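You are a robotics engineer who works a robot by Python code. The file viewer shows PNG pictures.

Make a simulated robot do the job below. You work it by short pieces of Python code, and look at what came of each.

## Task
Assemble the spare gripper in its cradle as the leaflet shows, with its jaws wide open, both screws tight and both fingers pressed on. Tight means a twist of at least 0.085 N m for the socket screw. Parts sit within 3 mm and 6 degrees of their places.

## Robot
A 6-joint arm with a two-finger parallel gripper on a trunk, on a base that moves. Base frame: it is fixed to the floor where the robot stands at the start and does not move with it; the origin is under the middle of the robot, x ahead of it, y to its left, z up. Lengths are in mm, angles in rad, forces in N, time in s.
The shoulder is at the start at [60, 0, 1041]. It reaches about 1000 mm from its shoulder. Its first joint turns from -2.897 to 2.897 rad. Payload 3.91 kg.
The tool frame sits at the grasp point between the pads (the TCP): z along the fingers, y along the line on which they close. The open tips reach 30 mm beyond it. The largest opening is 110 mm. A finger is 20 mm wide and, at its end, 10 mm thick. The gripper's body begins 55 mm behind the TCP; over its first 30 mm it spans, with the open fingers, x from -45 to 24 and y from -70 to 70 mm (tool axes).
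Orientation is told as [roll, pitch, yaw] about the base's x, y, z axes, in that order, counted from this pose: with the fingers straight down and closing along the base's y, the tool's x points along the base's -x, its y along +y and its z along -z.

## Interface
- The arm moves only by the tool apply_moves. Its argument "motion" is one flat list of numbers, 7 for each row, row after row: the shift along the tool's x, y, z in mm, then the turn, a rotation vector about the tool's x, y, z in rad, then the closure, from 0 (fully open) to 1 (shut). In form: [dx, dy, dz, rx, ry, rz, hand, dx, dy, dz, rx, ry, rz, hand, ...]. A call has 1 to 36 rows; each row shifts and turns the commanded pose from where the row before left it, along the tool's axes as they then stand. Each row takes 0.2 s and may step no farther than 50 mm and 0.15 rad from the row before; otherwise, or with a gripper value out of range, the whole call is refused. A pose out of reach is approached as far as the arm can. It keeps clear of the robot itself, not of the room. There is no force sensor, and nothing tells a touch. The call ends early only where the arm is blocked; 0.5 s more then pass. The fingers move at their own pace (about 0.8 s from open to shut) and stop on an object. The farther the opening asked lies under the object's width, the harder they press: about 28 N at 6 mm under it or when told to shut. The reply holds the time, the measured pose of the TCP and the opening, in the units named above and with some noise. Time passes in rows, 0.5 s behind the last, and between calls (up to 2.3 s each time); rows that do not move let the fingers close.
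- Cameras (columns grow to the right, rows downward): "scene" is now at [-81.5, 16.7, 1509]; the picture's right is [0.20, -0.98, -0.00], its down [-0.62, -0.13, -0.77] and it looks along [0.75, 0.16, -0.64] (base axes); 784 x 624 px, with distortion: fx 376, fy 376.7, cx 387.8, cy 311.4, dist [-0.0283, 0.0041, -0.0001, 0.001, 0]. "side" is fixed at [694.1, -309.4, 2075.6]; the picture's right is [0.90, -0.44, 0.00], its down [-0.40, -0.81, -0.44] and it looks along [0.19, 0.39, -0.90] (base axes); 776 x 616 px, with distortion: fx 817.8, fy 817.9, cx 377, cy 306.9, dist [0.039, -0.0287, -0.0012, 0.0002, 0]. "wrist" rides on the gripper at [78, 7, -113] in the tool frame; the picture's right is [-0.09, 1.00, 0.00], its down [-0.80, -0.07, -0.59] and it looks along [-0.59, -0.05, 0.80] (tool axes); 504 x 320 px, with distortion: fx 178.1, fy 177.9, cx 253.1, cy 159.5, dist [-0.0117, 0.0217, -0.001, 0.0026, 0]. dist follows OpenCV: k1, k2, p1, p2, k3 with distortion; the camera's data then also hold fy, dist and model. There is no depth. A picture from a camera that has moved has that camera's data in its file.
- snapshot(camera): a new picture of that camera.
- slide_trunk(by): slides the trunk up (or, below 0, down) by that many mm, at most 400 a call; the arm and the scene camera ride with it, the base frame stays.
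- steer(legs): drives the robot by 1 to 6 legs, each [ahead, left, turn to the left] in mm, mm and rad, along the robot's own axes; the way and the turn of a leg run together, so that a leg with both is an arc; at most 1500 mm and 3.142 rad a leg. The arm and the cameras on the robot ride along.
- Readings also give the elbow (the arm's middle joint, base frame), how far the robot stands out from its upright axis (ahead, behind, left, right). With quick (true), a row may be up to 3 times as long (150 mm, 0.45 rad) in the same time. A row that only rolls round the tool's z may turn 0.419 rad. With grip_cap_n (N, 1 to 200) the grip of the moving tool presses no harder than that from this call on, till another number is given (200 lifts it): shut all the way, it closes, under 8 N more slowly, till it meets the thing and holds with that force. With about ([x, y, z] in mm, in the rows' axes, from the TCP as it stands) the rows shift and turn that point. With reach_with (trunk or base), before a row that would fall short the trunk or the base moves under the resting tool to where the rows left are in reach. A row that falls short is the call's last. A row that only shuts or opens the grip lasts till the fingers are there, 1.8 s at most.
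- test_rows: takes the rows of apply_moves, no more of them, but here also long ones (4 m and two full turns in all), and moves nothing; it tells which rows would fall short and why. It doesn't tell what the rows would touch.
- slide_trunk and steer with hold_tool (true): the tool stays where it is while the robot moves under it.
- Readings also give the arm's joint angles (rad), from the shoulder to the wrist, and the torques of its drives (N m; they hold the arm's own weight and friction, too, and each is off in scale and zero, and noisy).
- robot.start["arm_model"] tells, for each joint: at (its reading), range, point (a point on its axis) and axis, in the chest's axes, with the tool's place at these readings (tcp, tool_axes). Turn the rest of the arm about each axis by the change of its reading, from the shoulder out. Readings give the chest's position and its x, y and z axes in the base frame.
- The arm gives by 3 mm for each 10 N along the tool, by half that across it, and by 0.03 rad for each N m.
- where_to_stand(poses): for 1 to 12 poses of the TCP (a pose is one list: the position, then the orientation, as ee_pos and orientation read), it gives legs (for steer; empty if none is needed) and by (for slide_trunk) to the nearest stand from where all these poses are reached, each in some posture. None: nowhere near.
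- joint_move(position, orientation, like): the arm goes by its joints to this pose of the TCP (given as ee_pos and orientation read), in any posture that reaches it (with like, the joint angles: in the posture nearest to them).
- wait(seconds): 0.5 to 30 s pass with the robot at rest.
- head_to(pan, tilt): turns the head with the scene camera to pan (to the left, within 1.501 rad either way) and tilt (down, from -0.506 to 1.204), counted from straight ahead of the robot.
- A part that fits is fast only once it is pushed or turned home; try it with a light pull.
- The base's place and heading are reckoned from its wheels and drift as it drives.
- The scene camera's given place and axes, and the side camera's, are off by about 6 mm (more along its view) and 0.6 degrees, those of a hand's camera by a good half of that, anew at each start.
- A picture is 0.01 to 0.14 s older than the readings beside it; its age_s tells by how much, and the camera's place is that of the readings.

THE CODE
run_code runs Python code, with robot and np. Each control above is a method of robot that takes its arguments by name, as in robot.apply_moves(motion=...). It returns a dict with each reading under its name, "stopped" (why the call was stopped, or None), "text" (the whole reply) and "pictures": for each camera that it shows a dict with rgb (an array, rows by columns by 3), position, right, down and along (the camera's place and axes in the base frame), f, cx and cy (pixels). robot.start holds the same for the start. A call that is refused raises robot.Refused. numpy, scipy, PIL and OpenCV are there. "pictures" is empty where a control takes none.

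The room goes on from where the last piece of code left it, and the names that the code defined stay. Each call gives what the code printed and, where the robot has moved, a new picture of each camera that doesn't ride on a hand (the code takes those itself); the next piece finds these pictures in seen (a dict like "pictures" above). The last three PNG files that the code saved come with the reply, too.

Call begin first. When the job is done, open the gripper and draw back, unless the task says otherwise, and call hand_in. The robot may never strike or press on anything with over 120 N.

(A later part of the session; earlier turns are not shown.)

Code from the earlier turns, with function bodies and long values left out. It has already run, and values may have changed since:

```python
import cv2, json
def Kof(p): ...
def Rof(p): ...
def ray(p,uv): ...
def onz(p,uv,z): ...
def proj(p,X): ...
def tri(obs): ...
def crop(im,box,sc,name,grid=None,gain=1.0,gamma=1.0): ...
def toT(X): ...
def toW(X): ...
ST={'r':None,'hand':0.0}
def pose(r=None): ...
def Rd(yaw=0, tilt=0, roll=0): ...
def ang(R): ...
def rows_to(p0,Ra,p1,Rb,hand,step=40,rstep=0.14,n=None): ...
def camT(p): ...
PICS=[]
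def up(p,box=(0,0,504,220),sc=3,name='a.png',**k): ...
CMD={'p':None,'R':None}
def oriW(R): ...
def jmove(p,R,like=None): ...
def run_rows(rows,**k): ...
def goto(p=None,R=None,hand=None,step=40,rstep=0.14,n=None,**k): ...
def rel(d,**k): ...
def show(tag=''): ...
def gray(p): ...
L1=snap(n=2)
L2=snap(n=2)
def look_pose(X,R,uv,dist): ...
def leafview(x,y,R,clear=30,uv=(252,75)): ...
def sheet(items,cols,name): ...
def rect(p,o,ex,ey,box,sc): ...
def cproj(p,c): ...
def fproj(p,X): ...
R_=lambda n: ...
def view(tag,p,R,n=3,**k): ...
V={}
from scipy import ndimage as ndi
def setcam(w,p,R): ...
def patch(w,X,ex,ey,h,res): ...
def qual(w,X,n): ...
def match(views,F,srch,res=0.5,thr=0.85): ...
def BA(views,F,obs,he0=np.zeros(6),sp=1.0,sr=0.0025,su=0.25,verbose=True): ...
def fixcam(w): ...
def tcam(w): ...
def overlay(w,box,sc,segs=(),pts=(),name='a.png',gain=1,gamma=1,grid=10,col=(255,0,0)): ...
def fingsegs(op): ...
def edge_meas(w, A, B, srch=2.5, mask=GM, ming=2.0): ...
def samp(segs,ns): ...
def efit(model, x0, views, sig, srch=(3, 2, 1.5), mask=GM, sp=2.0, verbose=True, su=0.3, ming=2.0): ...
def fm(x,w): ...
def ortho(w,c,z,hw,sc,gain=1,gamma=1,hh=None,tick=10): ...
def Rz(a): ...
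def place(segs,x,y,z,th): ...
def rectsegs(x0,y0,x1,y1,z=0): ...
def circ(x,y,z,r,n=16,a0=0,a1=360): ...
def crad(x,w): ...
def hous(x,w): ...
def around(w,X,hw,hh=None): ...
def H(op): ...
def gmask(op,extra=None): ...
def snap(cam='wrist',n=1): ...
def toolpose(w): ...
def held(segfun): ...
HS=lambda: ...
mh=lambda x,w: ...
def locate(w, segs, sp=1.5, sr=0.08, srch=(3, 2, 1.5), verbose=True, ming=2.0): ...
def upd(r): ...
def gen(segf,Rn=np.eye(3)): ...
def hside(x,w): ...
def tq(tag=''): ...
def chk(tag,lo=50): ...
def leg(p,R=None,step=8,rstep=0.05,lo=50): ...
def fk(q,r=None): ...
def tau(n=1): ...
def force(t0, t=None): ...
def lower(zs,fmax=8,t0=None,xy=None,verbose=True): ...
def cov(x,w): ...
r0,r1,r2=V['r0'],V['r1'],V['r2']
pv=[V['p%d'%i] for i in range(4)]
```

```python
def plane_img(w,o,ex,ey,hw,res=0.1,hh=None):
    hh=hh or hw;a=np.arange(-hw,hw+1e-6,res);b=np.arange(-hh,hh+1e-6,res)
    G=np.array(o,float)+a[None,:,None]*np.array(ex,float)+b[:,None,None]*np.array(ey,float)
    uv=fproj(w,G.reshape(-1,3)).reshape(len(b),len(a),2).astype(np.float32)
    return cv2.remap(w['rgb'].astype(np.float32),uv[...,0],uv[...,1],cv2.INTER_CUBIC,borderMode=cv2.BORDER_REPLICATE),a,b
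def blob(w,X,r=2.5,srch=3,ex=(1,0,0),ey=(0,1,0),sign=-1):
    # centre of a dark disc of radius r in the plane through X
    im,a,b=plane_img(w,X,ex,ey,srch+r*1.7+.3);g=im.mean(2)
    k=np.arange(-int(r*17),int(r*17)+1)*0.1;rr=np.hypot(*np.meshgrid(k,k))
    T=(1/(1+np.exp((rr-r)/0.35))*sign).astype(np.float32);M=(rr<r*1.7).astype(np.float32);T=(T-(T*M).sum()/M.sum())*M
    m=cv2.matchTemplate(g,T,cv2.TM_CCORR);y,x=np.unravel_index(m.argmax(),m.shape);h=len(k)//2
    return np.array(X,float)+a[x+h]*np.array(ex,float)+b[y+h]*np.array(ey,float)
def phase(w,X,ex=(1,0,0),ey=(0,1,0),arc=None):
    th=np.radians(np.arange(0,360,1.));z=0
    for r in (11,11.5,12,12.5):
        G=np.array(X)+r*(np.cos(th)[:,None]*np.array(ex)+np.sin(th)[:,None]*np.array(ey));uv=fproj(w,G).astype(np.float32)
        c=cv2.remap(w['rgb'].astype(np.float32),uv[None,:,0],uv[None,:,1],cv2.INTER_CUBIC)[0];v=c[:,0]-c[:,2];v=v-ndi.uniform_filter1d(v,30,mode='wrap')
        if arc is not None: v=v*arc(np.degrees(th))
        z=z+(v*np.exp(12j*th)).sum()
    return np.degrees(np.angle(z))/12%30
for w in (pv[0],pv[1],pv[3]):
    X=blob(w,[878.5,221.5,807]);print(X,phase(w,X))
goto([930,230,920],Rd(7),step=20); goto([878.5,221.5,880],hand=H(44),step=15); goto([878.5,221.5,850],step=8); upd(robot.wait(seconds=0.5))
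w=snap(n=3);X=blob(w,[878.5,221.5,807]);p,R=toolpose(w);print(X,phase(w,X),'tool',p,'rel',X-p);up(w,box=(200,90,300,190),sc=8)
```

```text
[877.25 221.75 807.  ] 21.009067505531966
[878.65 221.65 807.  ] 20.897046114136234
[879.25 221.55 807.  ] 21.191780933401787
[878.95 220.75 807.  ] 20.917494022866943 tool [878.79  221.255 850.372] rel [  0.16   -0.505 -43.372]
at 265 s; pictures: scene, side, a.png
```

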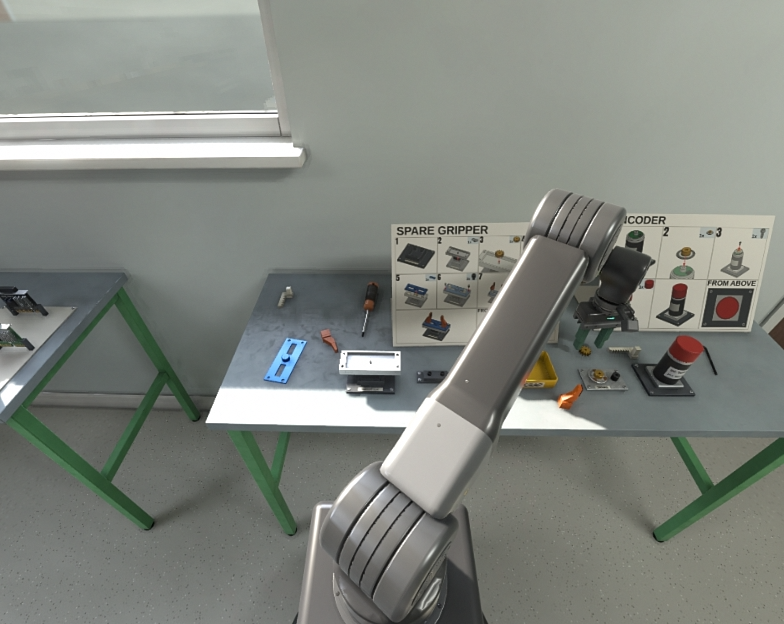

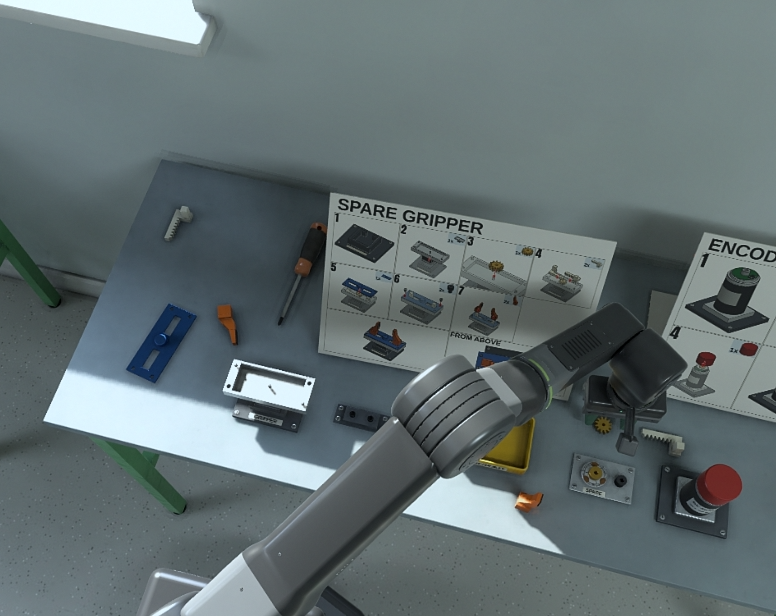

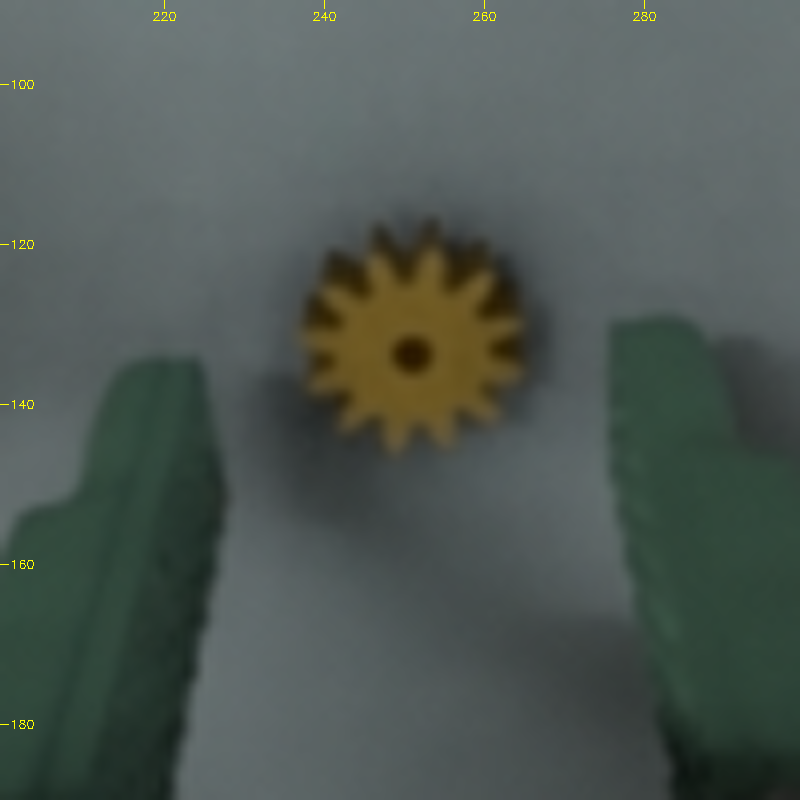

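```python
goto([878.6,221.2,838],Rd(6),step=6); goto([878.6,221.2,835],step=3); t0=tau(2)
lower(np.arange(834,824,-1.),fmax=3.5,t0=t0)
w=snap(n=2);X=blob(w,[878.5,221.5,807]);p,R=toolpose(w);print('tool',p,'rel',X-p); PT=w
zc=pose()[0][2]; print(zc)
```

```text
z 834.0 err [ 0.1  0.6 -1.2] F [-0.2 -0.1  0.5] open 44.4
z 833.0 err [-0.9  0.2 -1.7] F [ 0.1 -0.1  0. ] open 44.4
z 832.0 err [-0.6  0.6 -0.4] F [-0.1 -0.1  0.5] open 44.4
z 831.0 err [0.4 0.6 0.6] F [-0.   0.1  0.4] open 44.4
z 830.0 err [-0.7  1.3 -0.1] F [ 0.3 -0.4  0.2] open 43.8
z 829.0 err [-0.5  1.4  0.9] F [-1.9 -0.2  3.3] open 43.7
z 828.0 err [-0.7  1.3  1.8] F [-1.2 -0.8  8. ] open 43.9
tool [878.605 223.083 829.086] rel [ -0.255  -0.833 -22.086]
829.8
at 270 s; pictures: scene, side
```

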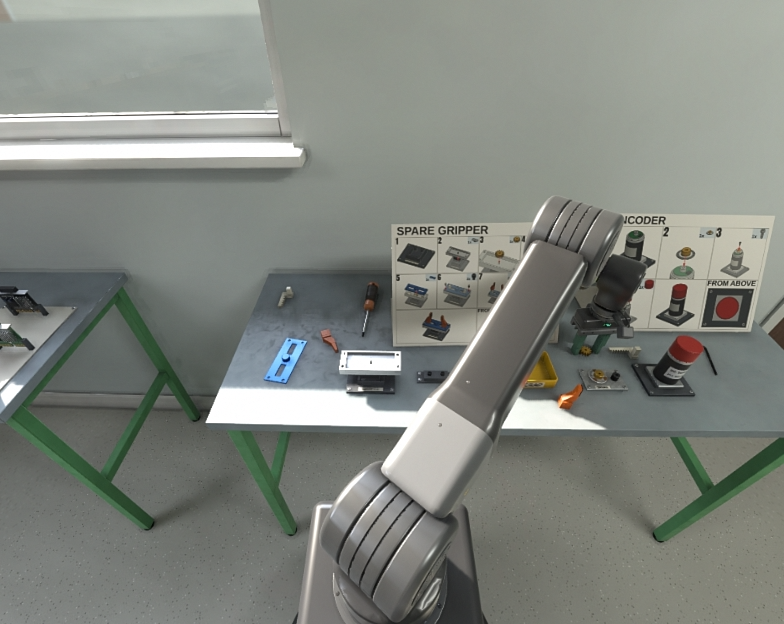

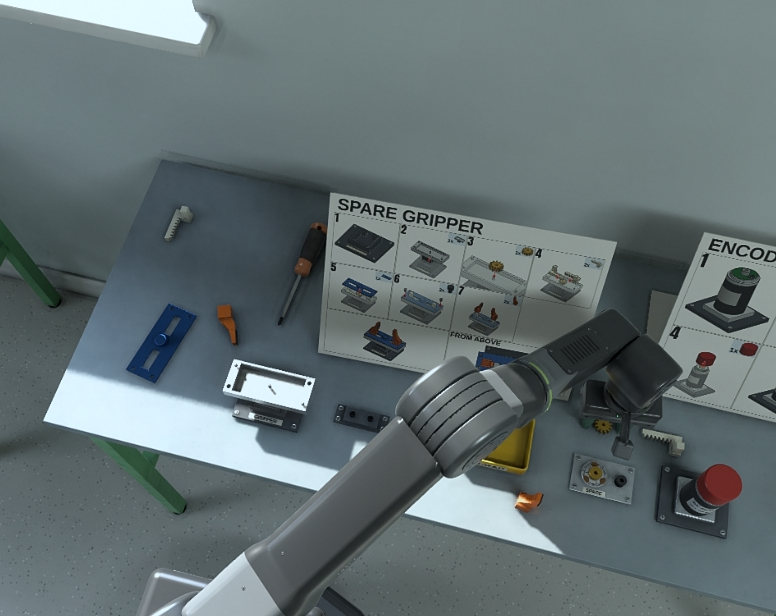

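```python
goto([878.6,221.0,831],step=3); show()
goto(hand=1.0,grip_cap_n=15); upd(robot.wait(seconds=0.5)); tq()
w0=snap(n=2)
rel([0,0,10],step=4); upd(robot.wait(seconds=0.5)); tq()
w=snap(n=3)
for ww in (w0,w):
    t=tcam(ww);X=blob(t,[0,0,23.5],ex=(0,-1,0),ey=(-1,0,0));print(X,phase(t,X,ex=(0,-1,0),ey=(-1,0,0),arc=lambda a:(np.abs(np.sin(np.radians(a)))>.5)*1.))
sheet([crop(ww['rgb'],(215,115,290,180),9,None,10,gain=1.5) for ww in (w0,w)],2,'a.png')
```

```text
cmd [878.6 221.  831. ] [ 6. -0.  0.] err [-0.7  1.5 -0.6] [-0.12  0.04  0.13] open 44.3 q [0.689, 1.21, 0.0, 0.815, -0.002, 1.119, -0.768] t 270.5
 open 26.3 tq [0.46, -32.54, 0.34, -7.64, -0.79, 0.06, -0.15] t 272.4
 open 26.3 tq [0.38, -32.42, 0.41, -7.62, -0.81, 0.06, -0.14] t 273.8
[ 0.15 -0.45 23.5 ] 15.180392227979342
[ 0.15 -0.45 23.5 ] 15.2708983202036
at 274 s; pictures: scene, side, a.png
```

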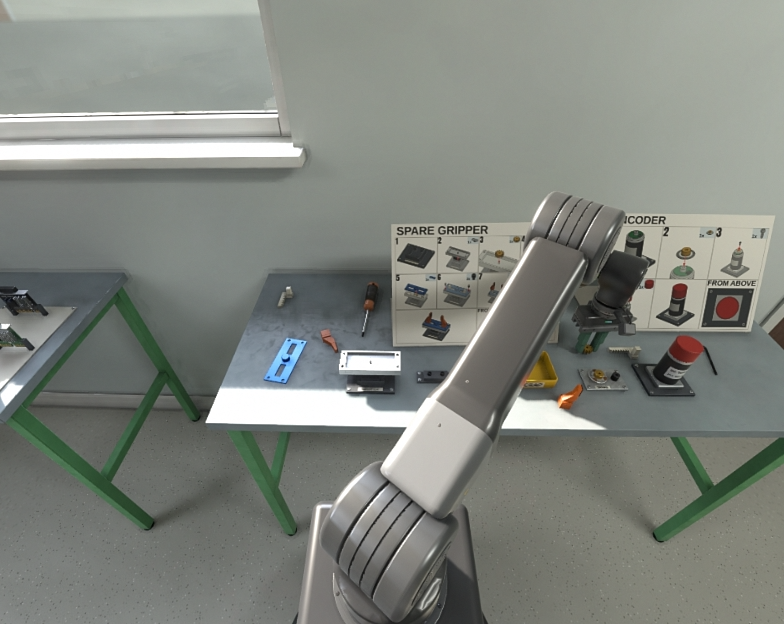

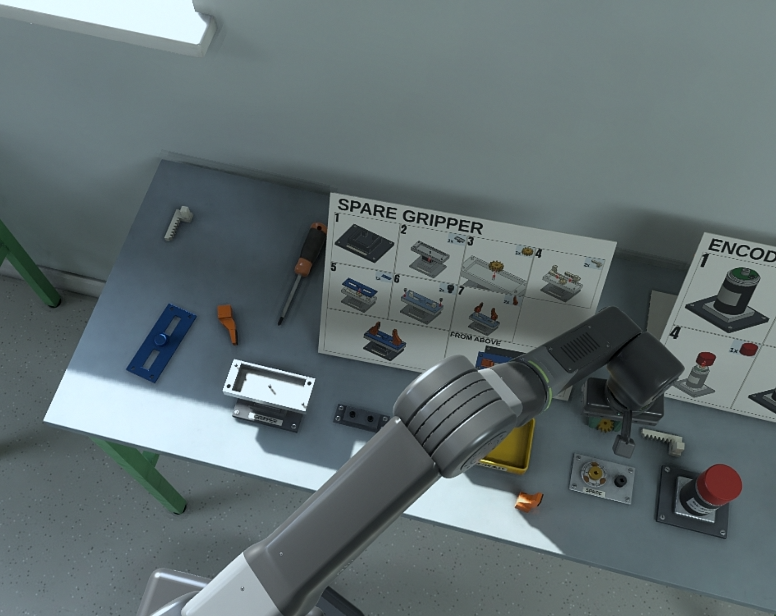

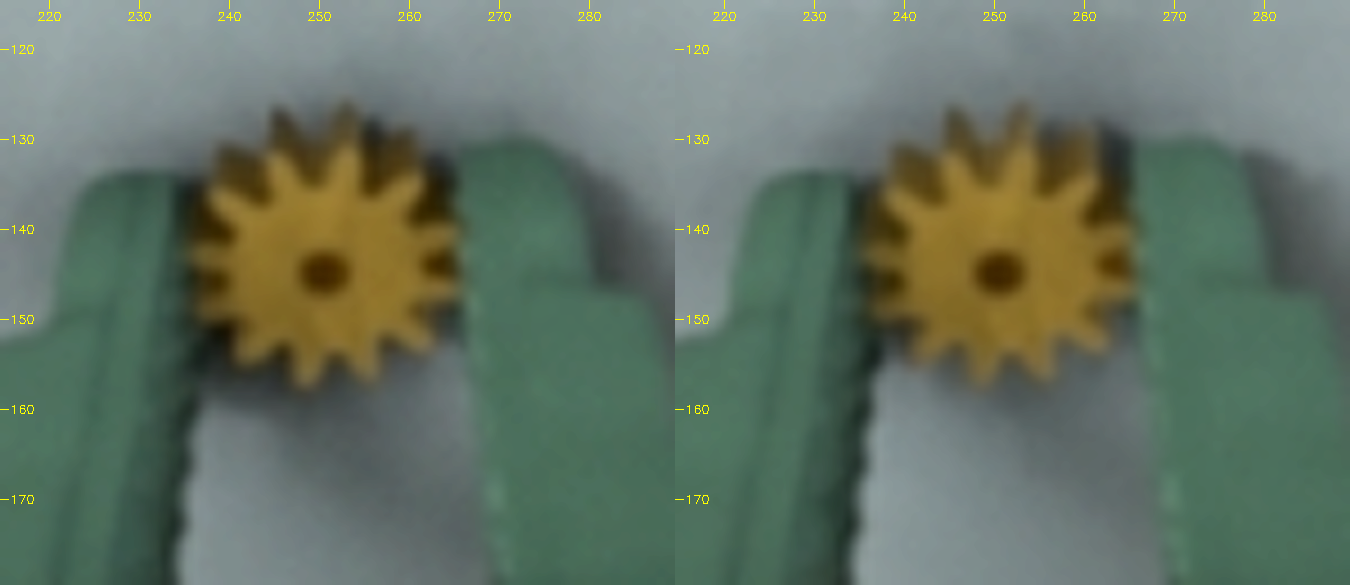

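```python
IMS=[]
leg([870,200,890],step=10,lo=20)
leg([700,165,895],step=15,lo=20)
leg([520,140,900],Rd(-7),step=15,lo=20)
leg([420,130,915],step=12,lo=20)
leg([349.8,129.3,912],step=10,lo=20)
jmove([349.8,129.3,905],Rd(-7),like=ST['r']['joint angles']); upd(robot.wait(seconds=0.5)); show()
w=snap(n=3);t=tcam(w);X=blob(t,[0,0,23.5],ex=(0,-1,0),ey=(-1,0,0));print(X)
up(w,box=(0,0,504,200),sc=3.8)
```

```text
[870. 200. 890.] open 26.3 tq [0.77, -30.57, 0.4, -8.0, -0.86, 0.1, -0.19] t 275.5
[700. 165. 895.] open 26.3 tq [0.94, -24.48, 0.42, -6.55, -0.62, 0.14, -0.18] t 278.3
[520. 140. 900.] open 26.3 tq [0.72, -19.92, 0.42, -5.35, -0.49, 0.16, -0.17] t 281.4
[420. 130. 915.] open 26.3 tq [0.64, -19.22, 0.4, -5.11, -0.53, 0.11, -0.15] t 284.3
[350. 129. 912.] open 26.3 tq [0.95, -18.59, 0.39, -5.37, -0.5, -0.01, -0.16] t 286.3
 cmd [349.8 129.3 905. ] [-7. -0.  0.] err [-0.3  1.1  0.6] [-0.16  0.08  0.3 ] open 26.3 q [-0.26, 0.632, 0.0, 1.806, 0.005, 0.703, 0.403] t 287.5
[-0.05 -0.55 23.5 ]
at 288 s; pictures: scene, side, a.png
```

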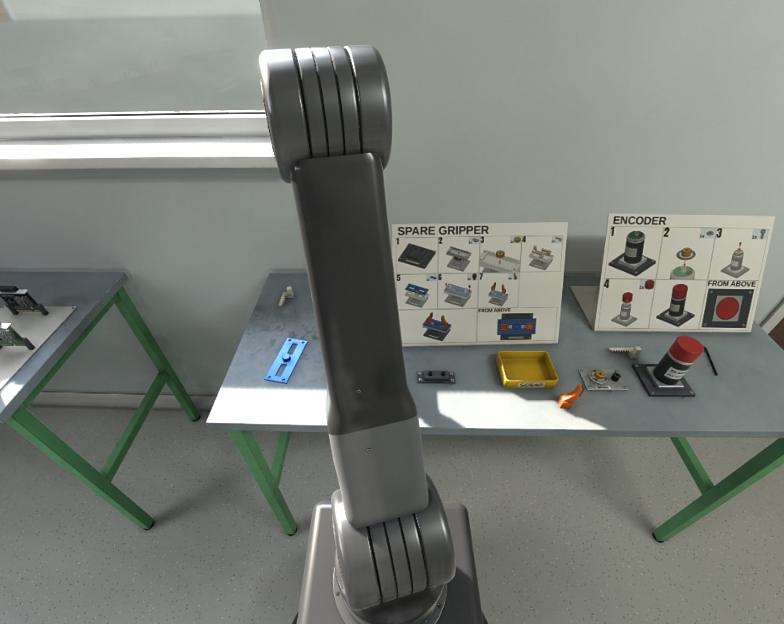

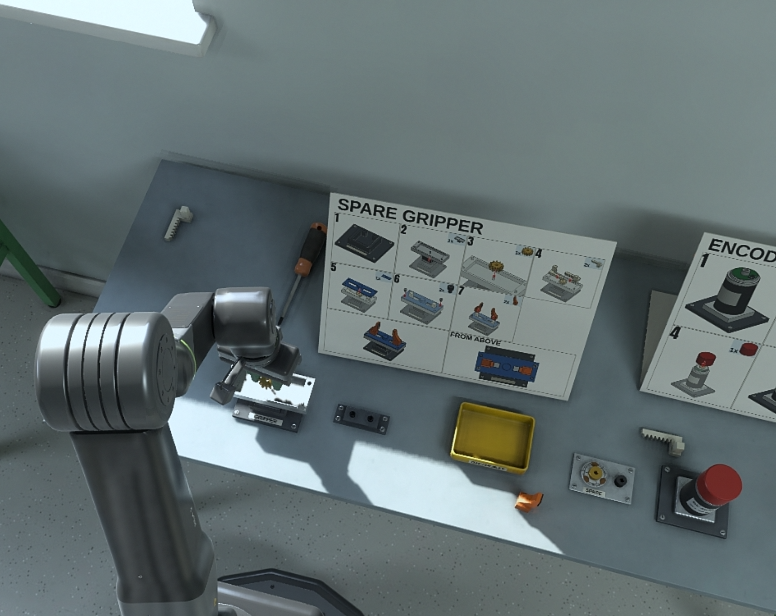

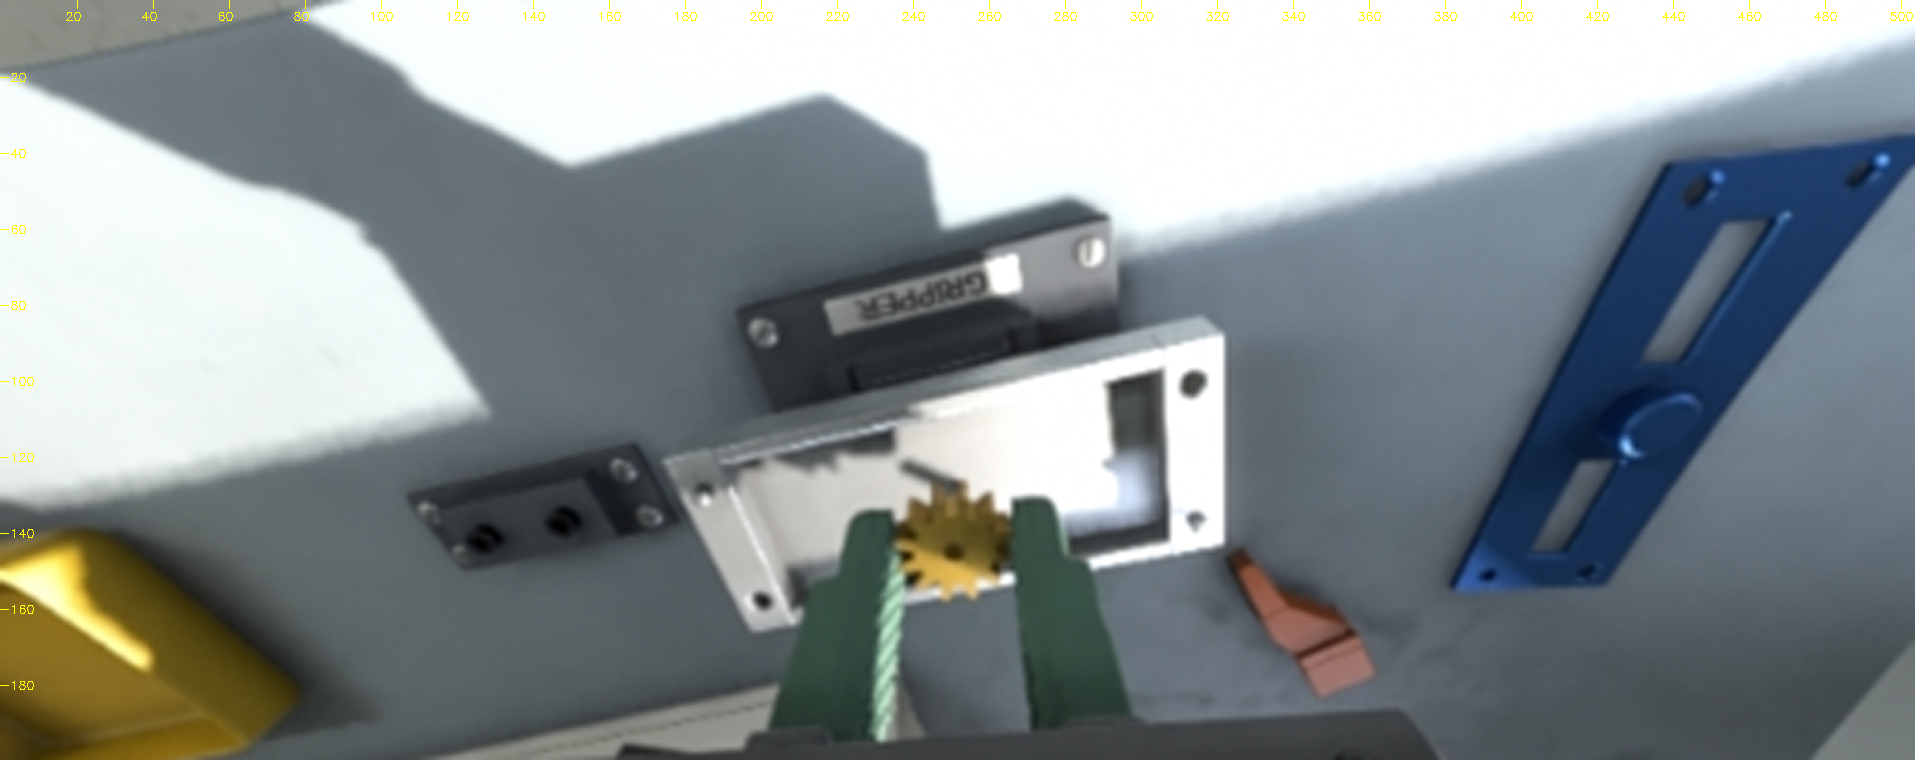

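```python
HP=np.array([349.8,129.3,859.5]);HTH=0.45
def hsegs(w,inner=True):
    c=(w['position']-HP)@Rz(HTH);S=[]
    a,b=68.2,28.1
    for k,(p,q,out) in enumerate([((-a,-b),(a,-b),c[1]<-b),((a,-b),(a,b),c[0]>a),((a,b),(-a,b),c[1]>b),((-a,b),(-a,-b),c[0]<-a)]):
        S.append([p+(0,),q+(0,)])
    S+=[circ(-61,-18,-0.7,2.9,12),circ(61,18,-0.7,2.9,12)]*2
    if inner: S+=[[(-54,-20,0),(-54,20,0)],[(54,-20,0),(54,20,0)]]
    return place(S,*HP,HTH)
def hloc(w,extra=None,inner=True,verbose=False):
    if extra is not None: w['mask']=gmask(w['open'],extra)
    p0=toolpose(w)[0];p,R=locate(w,hsegs(w,inner),sp=2,sr=0.15,srch=(2.5,1.5,1.2),verbose=verbose,ming=4)
    return p,R
def disc(x,y,z0,z1,r): return np.concatenate([circ(x,y,z0,r),circ(x,y,z1,r)])
PK=[disc(0,0,23,32,15)];pin_t=np.array([0.1,-0.45,31.0])
for z in (905,899,895):
    goto([CMD['p'][0],CMD['p'][1],z],step=3); upd(robot.wait(seconds=0.5))
    w=snap(n=2);p,R=hloc(w,PK,verbose=True);e=p+R@pin_t-HP
    hb=[blob(w,X,2.8)-X for X in place([[(-61,-18,-.7)],[(61,18,-.7)]],*HP,HTH) for X in X]
    print('cmd',CMD['p'],'read',pose()[0].round(1),'vis',p.round(2),'err',e.round(2),'holes',np.round(hb,2)[:,:2].tolist(),ang(R))
overlay(w,(160,70,340,190),8,hsegs(w),[HP])
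```

```text
fit [-0.74  0.35 -0.15  0.02  0.06  0.  ] sd [0.17 0.14 0.17 0.14 0.14 0.09] n 183 med 0.16
cmd [349.8 129.3 905. ] read [349.5 130.4 905.7] vis [349.91 130.5  904.98] err [ 0.35  1.06 14.48] holes [[-0.06, -0.06], [-0.26, 0.14]] [-6.859 -0.009 -0.349]
fit [0.79 0.92 0.42 0.03 0.05 0.05] sd [0.16 0.13 0.16 0.14 0.13 0.09] n 187 med 0.17
cmd [349.8 129.3 899. ] read [350.7 130.2 898.5] vis [350.39 130.28 898.84] err [0.81 0.89 8.33] holes [[-0.06, 0.04], [-0.36, 0.24]] [-6.808  0.069 -0.411]
fit [1.34 0.13 0.57 0.06 0.04 0.02] sd [0.15 0.12 0.15 0.14 0.13 0.09] n 192 med 0.16
cmd [349.8 129.3 895. ] read [350.5 129.  895.2] vis [350.76 130.07 895.54] err [1.23 0.67 5.04] holes [[0.04, 0.04], [-0.36, 0.24]] [-6.81   0.065 -0.319]
at 291 s; pictures: scene, side, a.png
```

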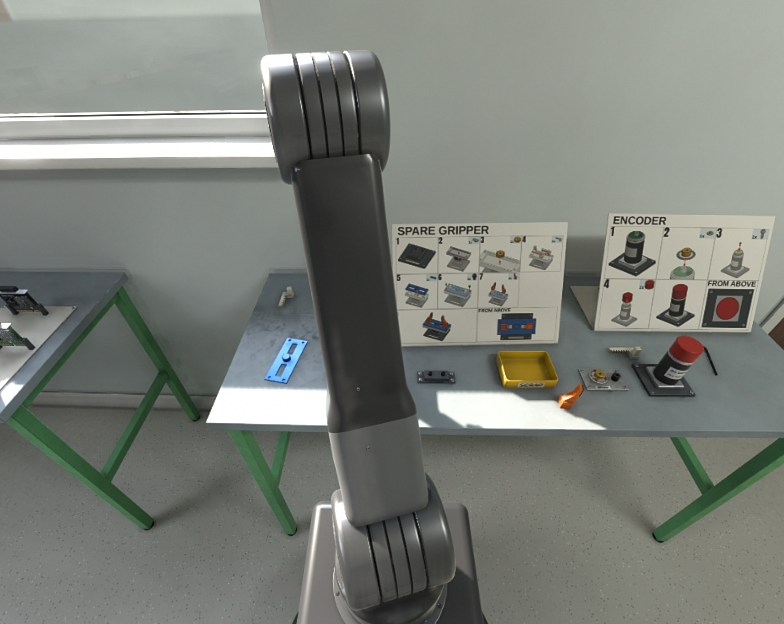

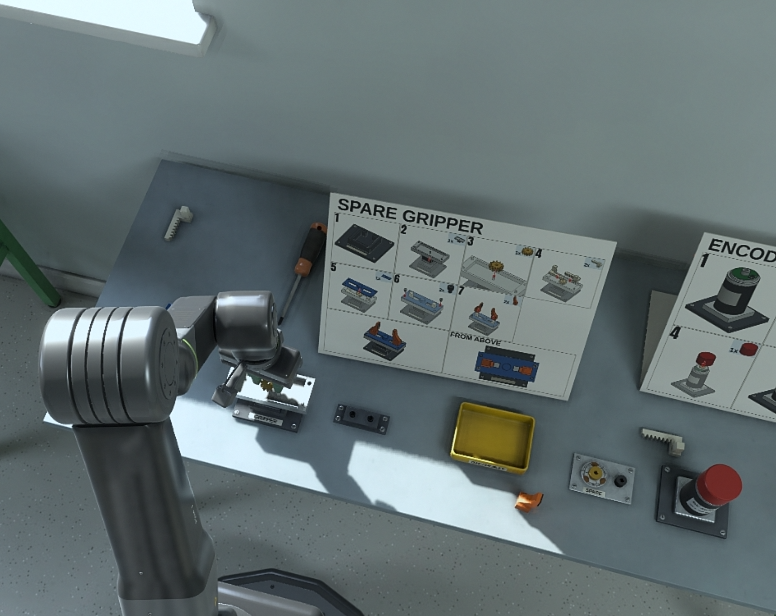

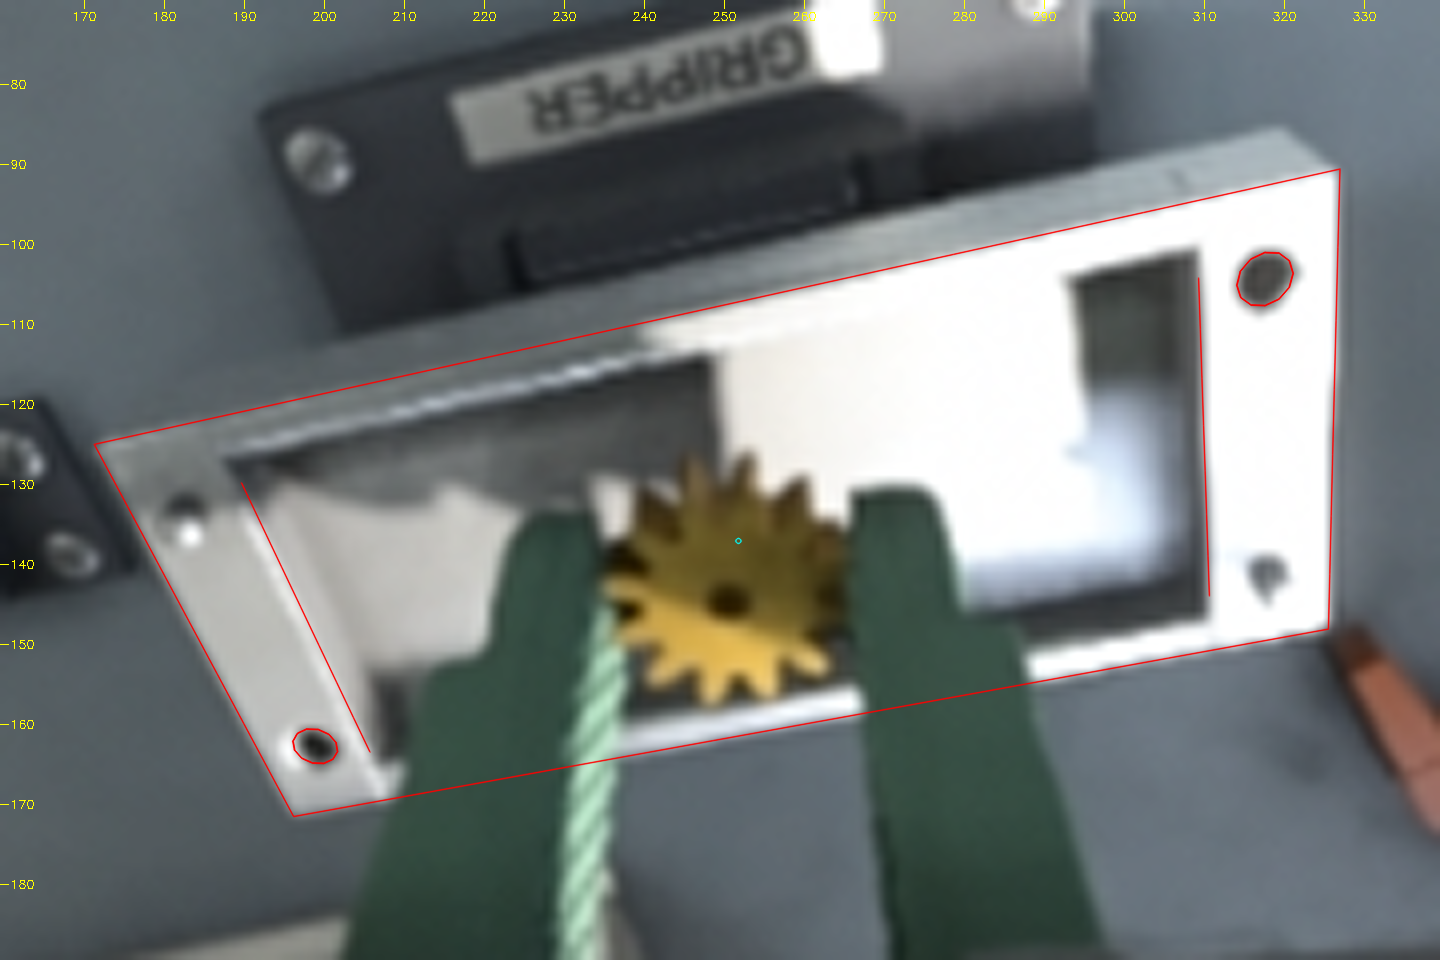

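```python
def servo_down(meas,zs,fmax=6,gain=0.6,tol=0.45,t0=None,corr_until=-1e9,maxtry=4):
    # meas() -> error vector (part point minus target), zs: commanded heights
    if t0 is None: t0=tau()
    e=meas()
    for z in zs:
        p=CMD['p'].copy();p[2]=z
        if e[2]>corr_until: p[:2]-=gain*e[:2]
        goto(p,step=3);e=meas();k=0
        while np.hypot(*e[:2])>tol*1.5 and e[2]>corr_until and k<maxtry and force(t0)[2]<fmax:
            p=CMD['p'].copy();p[:2]-=gain*e[:2];goto(p,step=3);e=meas();k+=1
        f=force(t0);print('cmd',CMD['p'].round(1),'e',e.round(2),'F',f.round(1),'op',ST['r']['opening'],'k',k)
        if f[2]>fmax: return False
    return True
def m_pin():
    global w
    w=snap(n=1);p,R=hloc(w,PK);return p+R@pin_t-HP
t0=tau(2)
servo_down(m_pin,[893,892,891,890,889,888,887,886,885,884,883,882,881,880,879,878,877],t0=t0,corr_until=-4.5,fmax=5)
overlay(w,(160,70,340,190),8,hsegs(w),[HP])
```

```text
cmd [349.1 128.9 893. ] e [-0.11  0.5   3.26] F [-0.   0.1 -0.6] op 26.3 k 0
cmd [349.1 128.6 892. ] e [ 0.25 -0.54  1.16] F [ 0.2 -0.5  1. ] op 26.3 k 0
cmd [349.  128.9 891. ] e [ 0.06 -0.36  0.25] F [ 0.  -0.1  0.7] op 26.3 k 0
cmd [349.  129.1 890. ] e [-0.27  0.44 -0.56] F [0.1 0.1 0.3] op 26.3 k 0
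cmd [349.1 128.9 889. ] e [-0.37  0.5  -0.88] F [0.5 0.7 0.6] op 26.3 k 0
cmd [349.4 128.6 888. ] e [ 0.18  0.48 -1.23] F [-0.1  2.6  3.3] op 26.3 k 0
cmd [349.2 128.3 887. ] e [ 0.28  0.56 -1.43] F [1.3 1.9 6.1] op 26.3 k 0
at 294 s; pictures: scene, side, a.png
```

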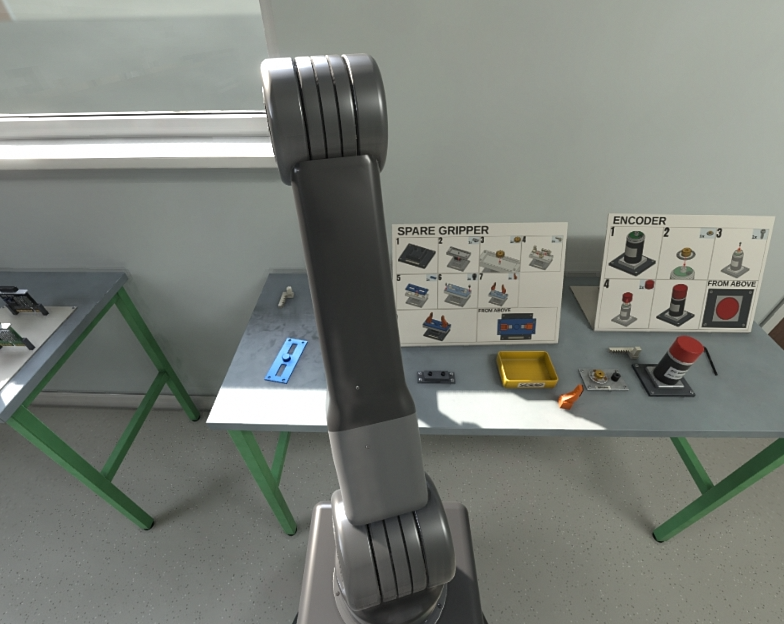

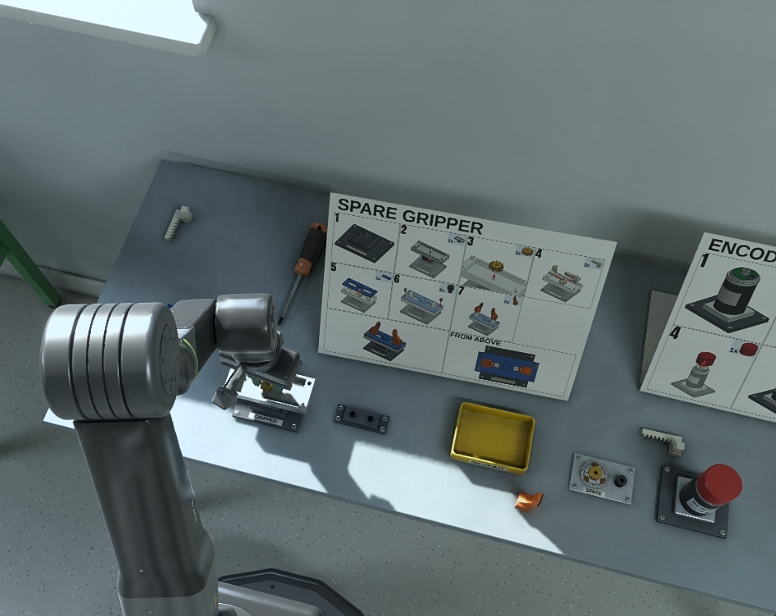

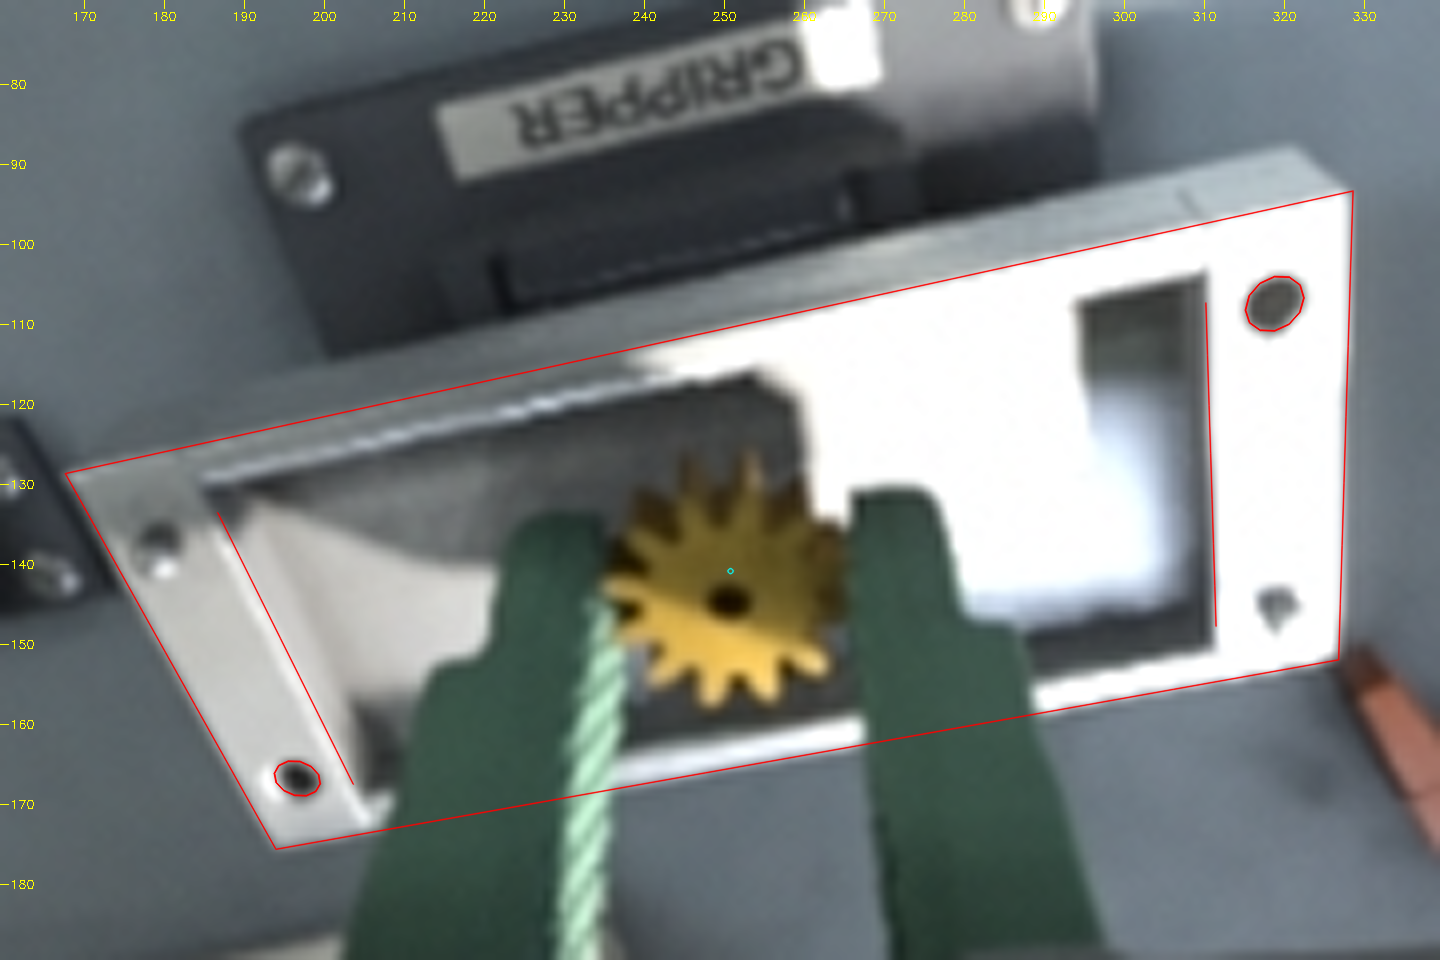

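```python
def wiggle(meas,c,z,offs,t0,drop,verbose=True):
    for o in offs:
        goto([c[0]+o[0],c[1]+o[1],z],step=3);e=meas();f=force(t0)
        if verbose: print('off',o,'e',e.round(2),'F',f.round(1))
        if e[2]<drop: return True
    return False
c=np.array([349.1,128.6])
ok=wiggle(m_pin,c,887.5,[(0,-0.7),(0,-1.3),(-0.8,-0.7),(-0.8,0.3),(0,1),(0.8,0.5),(0.8,-0.7),(0,0)],t0,-2.3);print(ok)
```

```text
off (0, -0.7) e [ 0.3   0.7  -1.52] F [0.6 2.5 4.9]
off (0, -1.3) e [ 0.32  0.69 -1.51] F [0.8 2.5 4.9]
off (-0.8, -0.7) e [ 0.28  0.67 -1.51] F [4.3 2.6 5.2]
off (-0.8, 0.3) e [ 0.19  0.8  -1.51] F [3.6 0.4 5.6]
off (0, 1) e [ 0.34  1.22 -3.19] F [ 2.  -1.2  0.7]
True
at 296 s; pictures: scene, side
```

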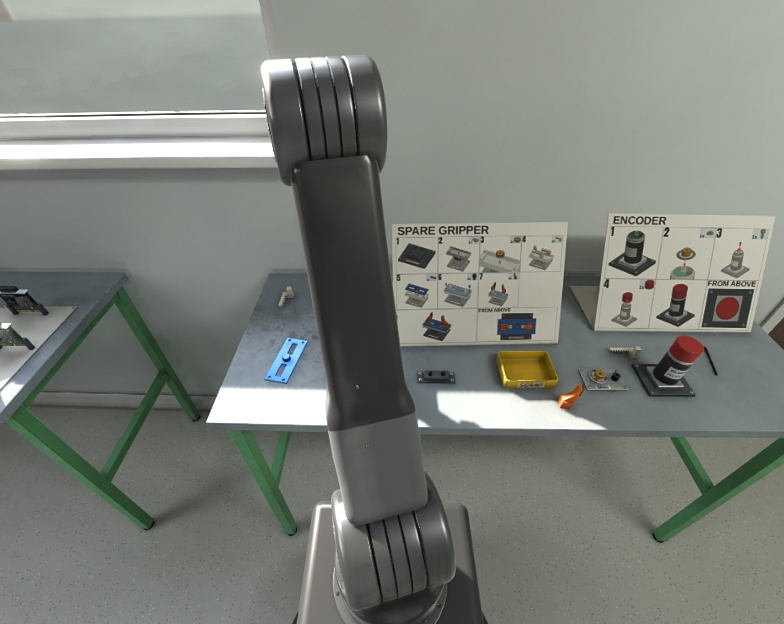

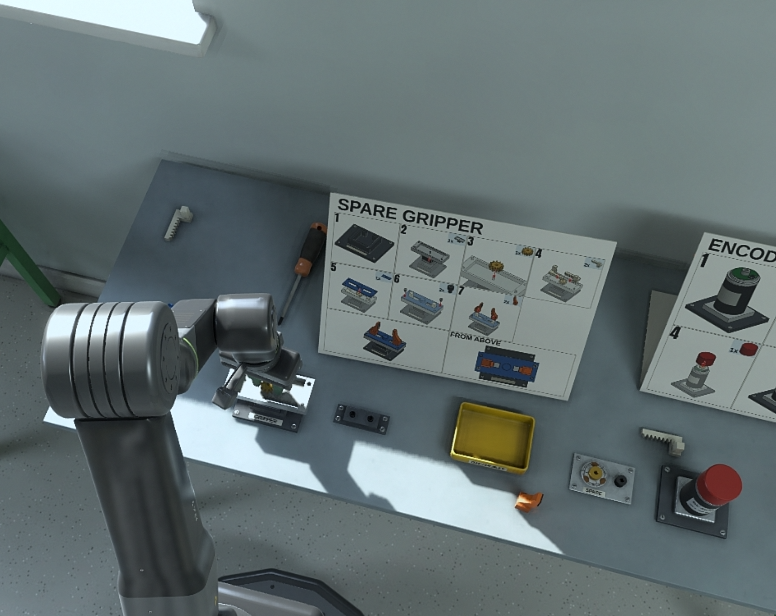

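```python
goto([349.5,129.4,887],step=3)
servo_down(m_pin,[886,885,884,883,882,881,880,879,878,877,876],t0=t0,corr_until=1e9,fmax=8)
t=tcam(w);print(blob(t,[0,0,23.5],ex=(0,-1,0),ey=(-1,0,0)))
overlay(w,(160,70,340,190),8,hsegs(w),[HP])
```

```text
cmd [349.5 129.4 886. ] e [ 0.42 -1.73 -4.2 ] F [ 1.1 -2.   0.8] op 26.3 k 0
cmd [349.5 129.4 885. ] e [ 0.45  1.18 -4.57] F [ 1.2 -2.7  1.5] op 26.3 k 0
cmd [349.5 129.4 884. ] e [ 0.44  1.24 -6.25] F [ 1.2 -1.8 -0.1] op 26.3 k 0
cmd [349.5 129.4 883. ] e [ 0.47  1.24 -6.73] F [ 0.9 -0.6  1.2] op 26.3 k 0
cmd [349.5 129.4 882. ] e [ 0.38  1.09 -7.47] F [ 0.8 -0.2  0.8] op 26.3 k 0
cmd [349.5 129.4 881. ] e [ 0.45  1.09 -9.22] F [1.  0.6 0.3] op 26.3 k 0
cmd [349.5 129.4 880. ] e [ 0.42  1.1  -9.92] F [ 1.6  1.3 -0.7] op 26.3 k 0
cmd [349.5 129.4 879. ] e [ 0.42  1.13 -9.99] F [1.2 0.2 6.7] op 26.3 k 0
cmd [349.5 129.4 878. ] e [ 0.43  1.13 -9.97] F [1.3 0.8 3.8] op 26.3 k 0
cmd [349.5 129.4 877. ] e [ 0.43  1.13 -9.99] F [ 1.2 -0.3 12. ] op 26.3 k 0
[ 1.05 -3.25 23.5 ]
at 301 s; pictures: scene, side, a.png
```

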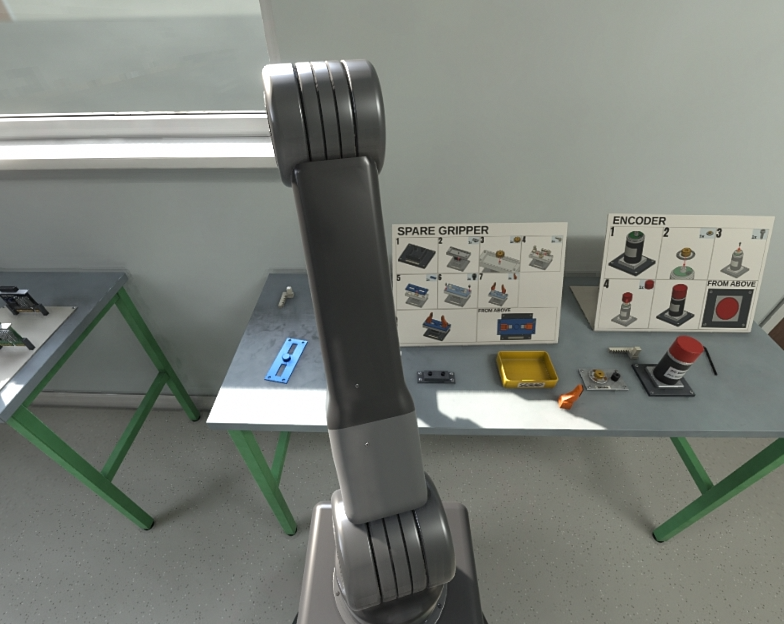

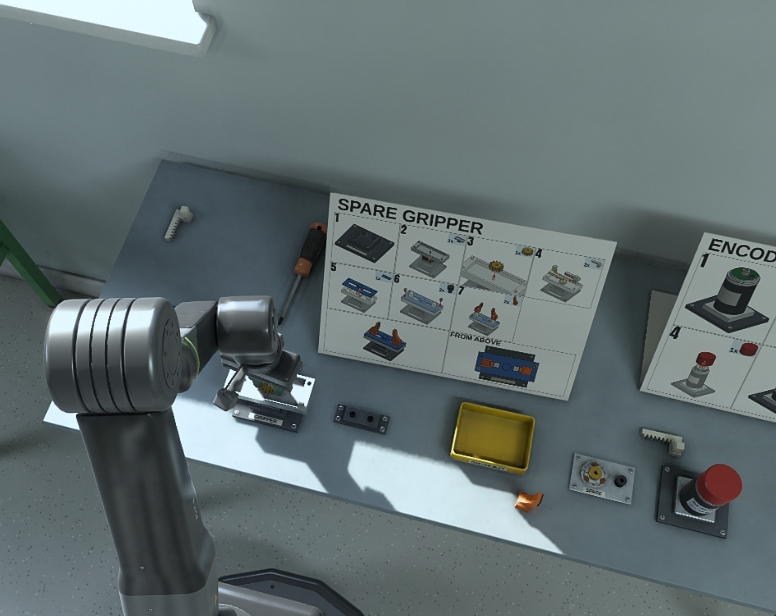

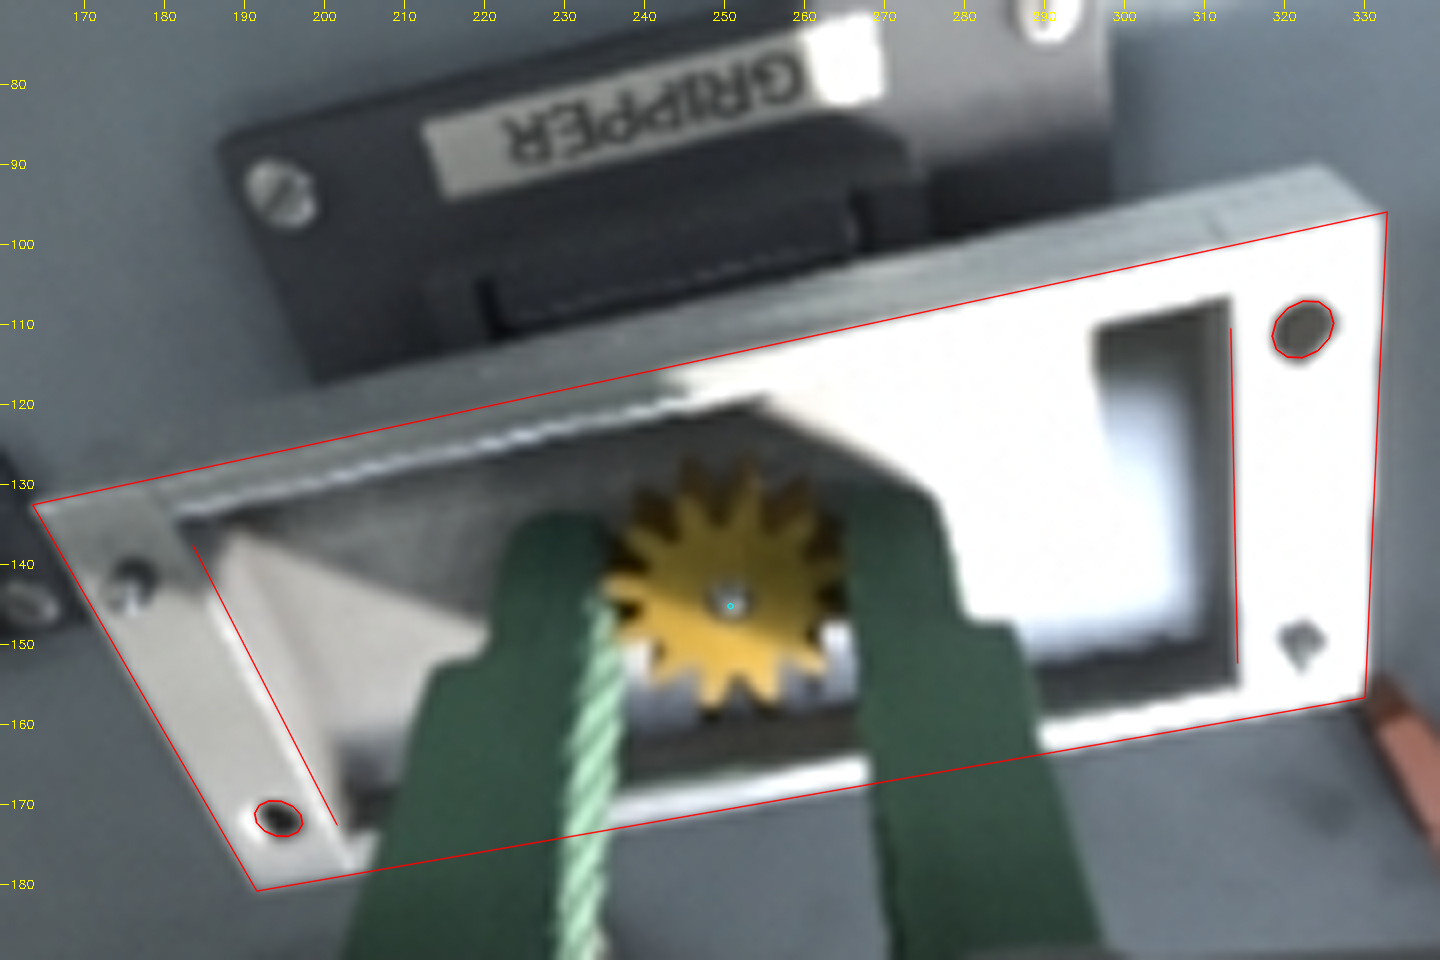

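```python
RK0=dict(xin=-54.5,xo=8.0,yb=22.5,yr=14.0,yt=9.7,t0=-49.6,ybl=-8,xb=-8,ph=6,hz=19.5)
def racksegs(g,teeth=True,post=True,block=True):
    xin,xo,yb,yr,yt,t0_,ybl,xb,ph,hz=g
    S=[[(xin,yb,0),(xo,yb,0)],[(xin,yb,0),(xin,yr,0)],[(xo,yb,0),(xo,yr-2,0)]]
    if teeth:
        for k in range(6):
            c=t0_+k*2*np.pi
            S+=[[(c-2.2,yr-.6,0),(c-0.9,yt+.6,0)],[(c+2.2,yr-.6,0),(c+0.9,yt+.6,0)]]
    if post: S+=rectsegs(-ph,-ph,ph,ph,hz)
    return S
def mrack(x,w):
    d=np.array(x[14+3*w['k']:17+3*w['k']]) if len(x)>14 else np.zeros(3)
    return place(racksegs(x[4:14]),x[0]+d[0],x[1]+d[1],x[2]+d[2],x[3])
rv=pv+[V['r1'],V['r2']]
for k,w_ in enumerate(rv): w_['k']=k
x0=[995.5,210.5,808.5,1.6]+list(RK0.values())+[0]*(3*len(rv))
xr=efit(mrack,x0,rv,[2,2,1,2]+[2,2,2,1,1,2,0,0,1,3]+[0.8]*(3*len(rv)),srch=(2.5,1.5,1.2),verbose=False);print(xr[:14].round(2),xr[14:].round(1))
sheet([overlay(w_,around(w_,[975,218,812],42,40),7,mrack(xr,w_),name=None,gain=1.3) for w_ in rv[:4]],2,'a.png')
```

```text
[995.08 210.05 807.87   1.74 -54.38   8.16  22.94  15.04   9.6  -49.36  -8.    -8.     5.83  22.12] [-1.2  0.5 -0.1 -0.5  0.4 -0.4  0.5 -0.2  0.1  0.7  0.1  0.3  0.9 -0.5  0.  -0.4 -0.4 -0.3]
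at 301 s; pictures: a.png
```

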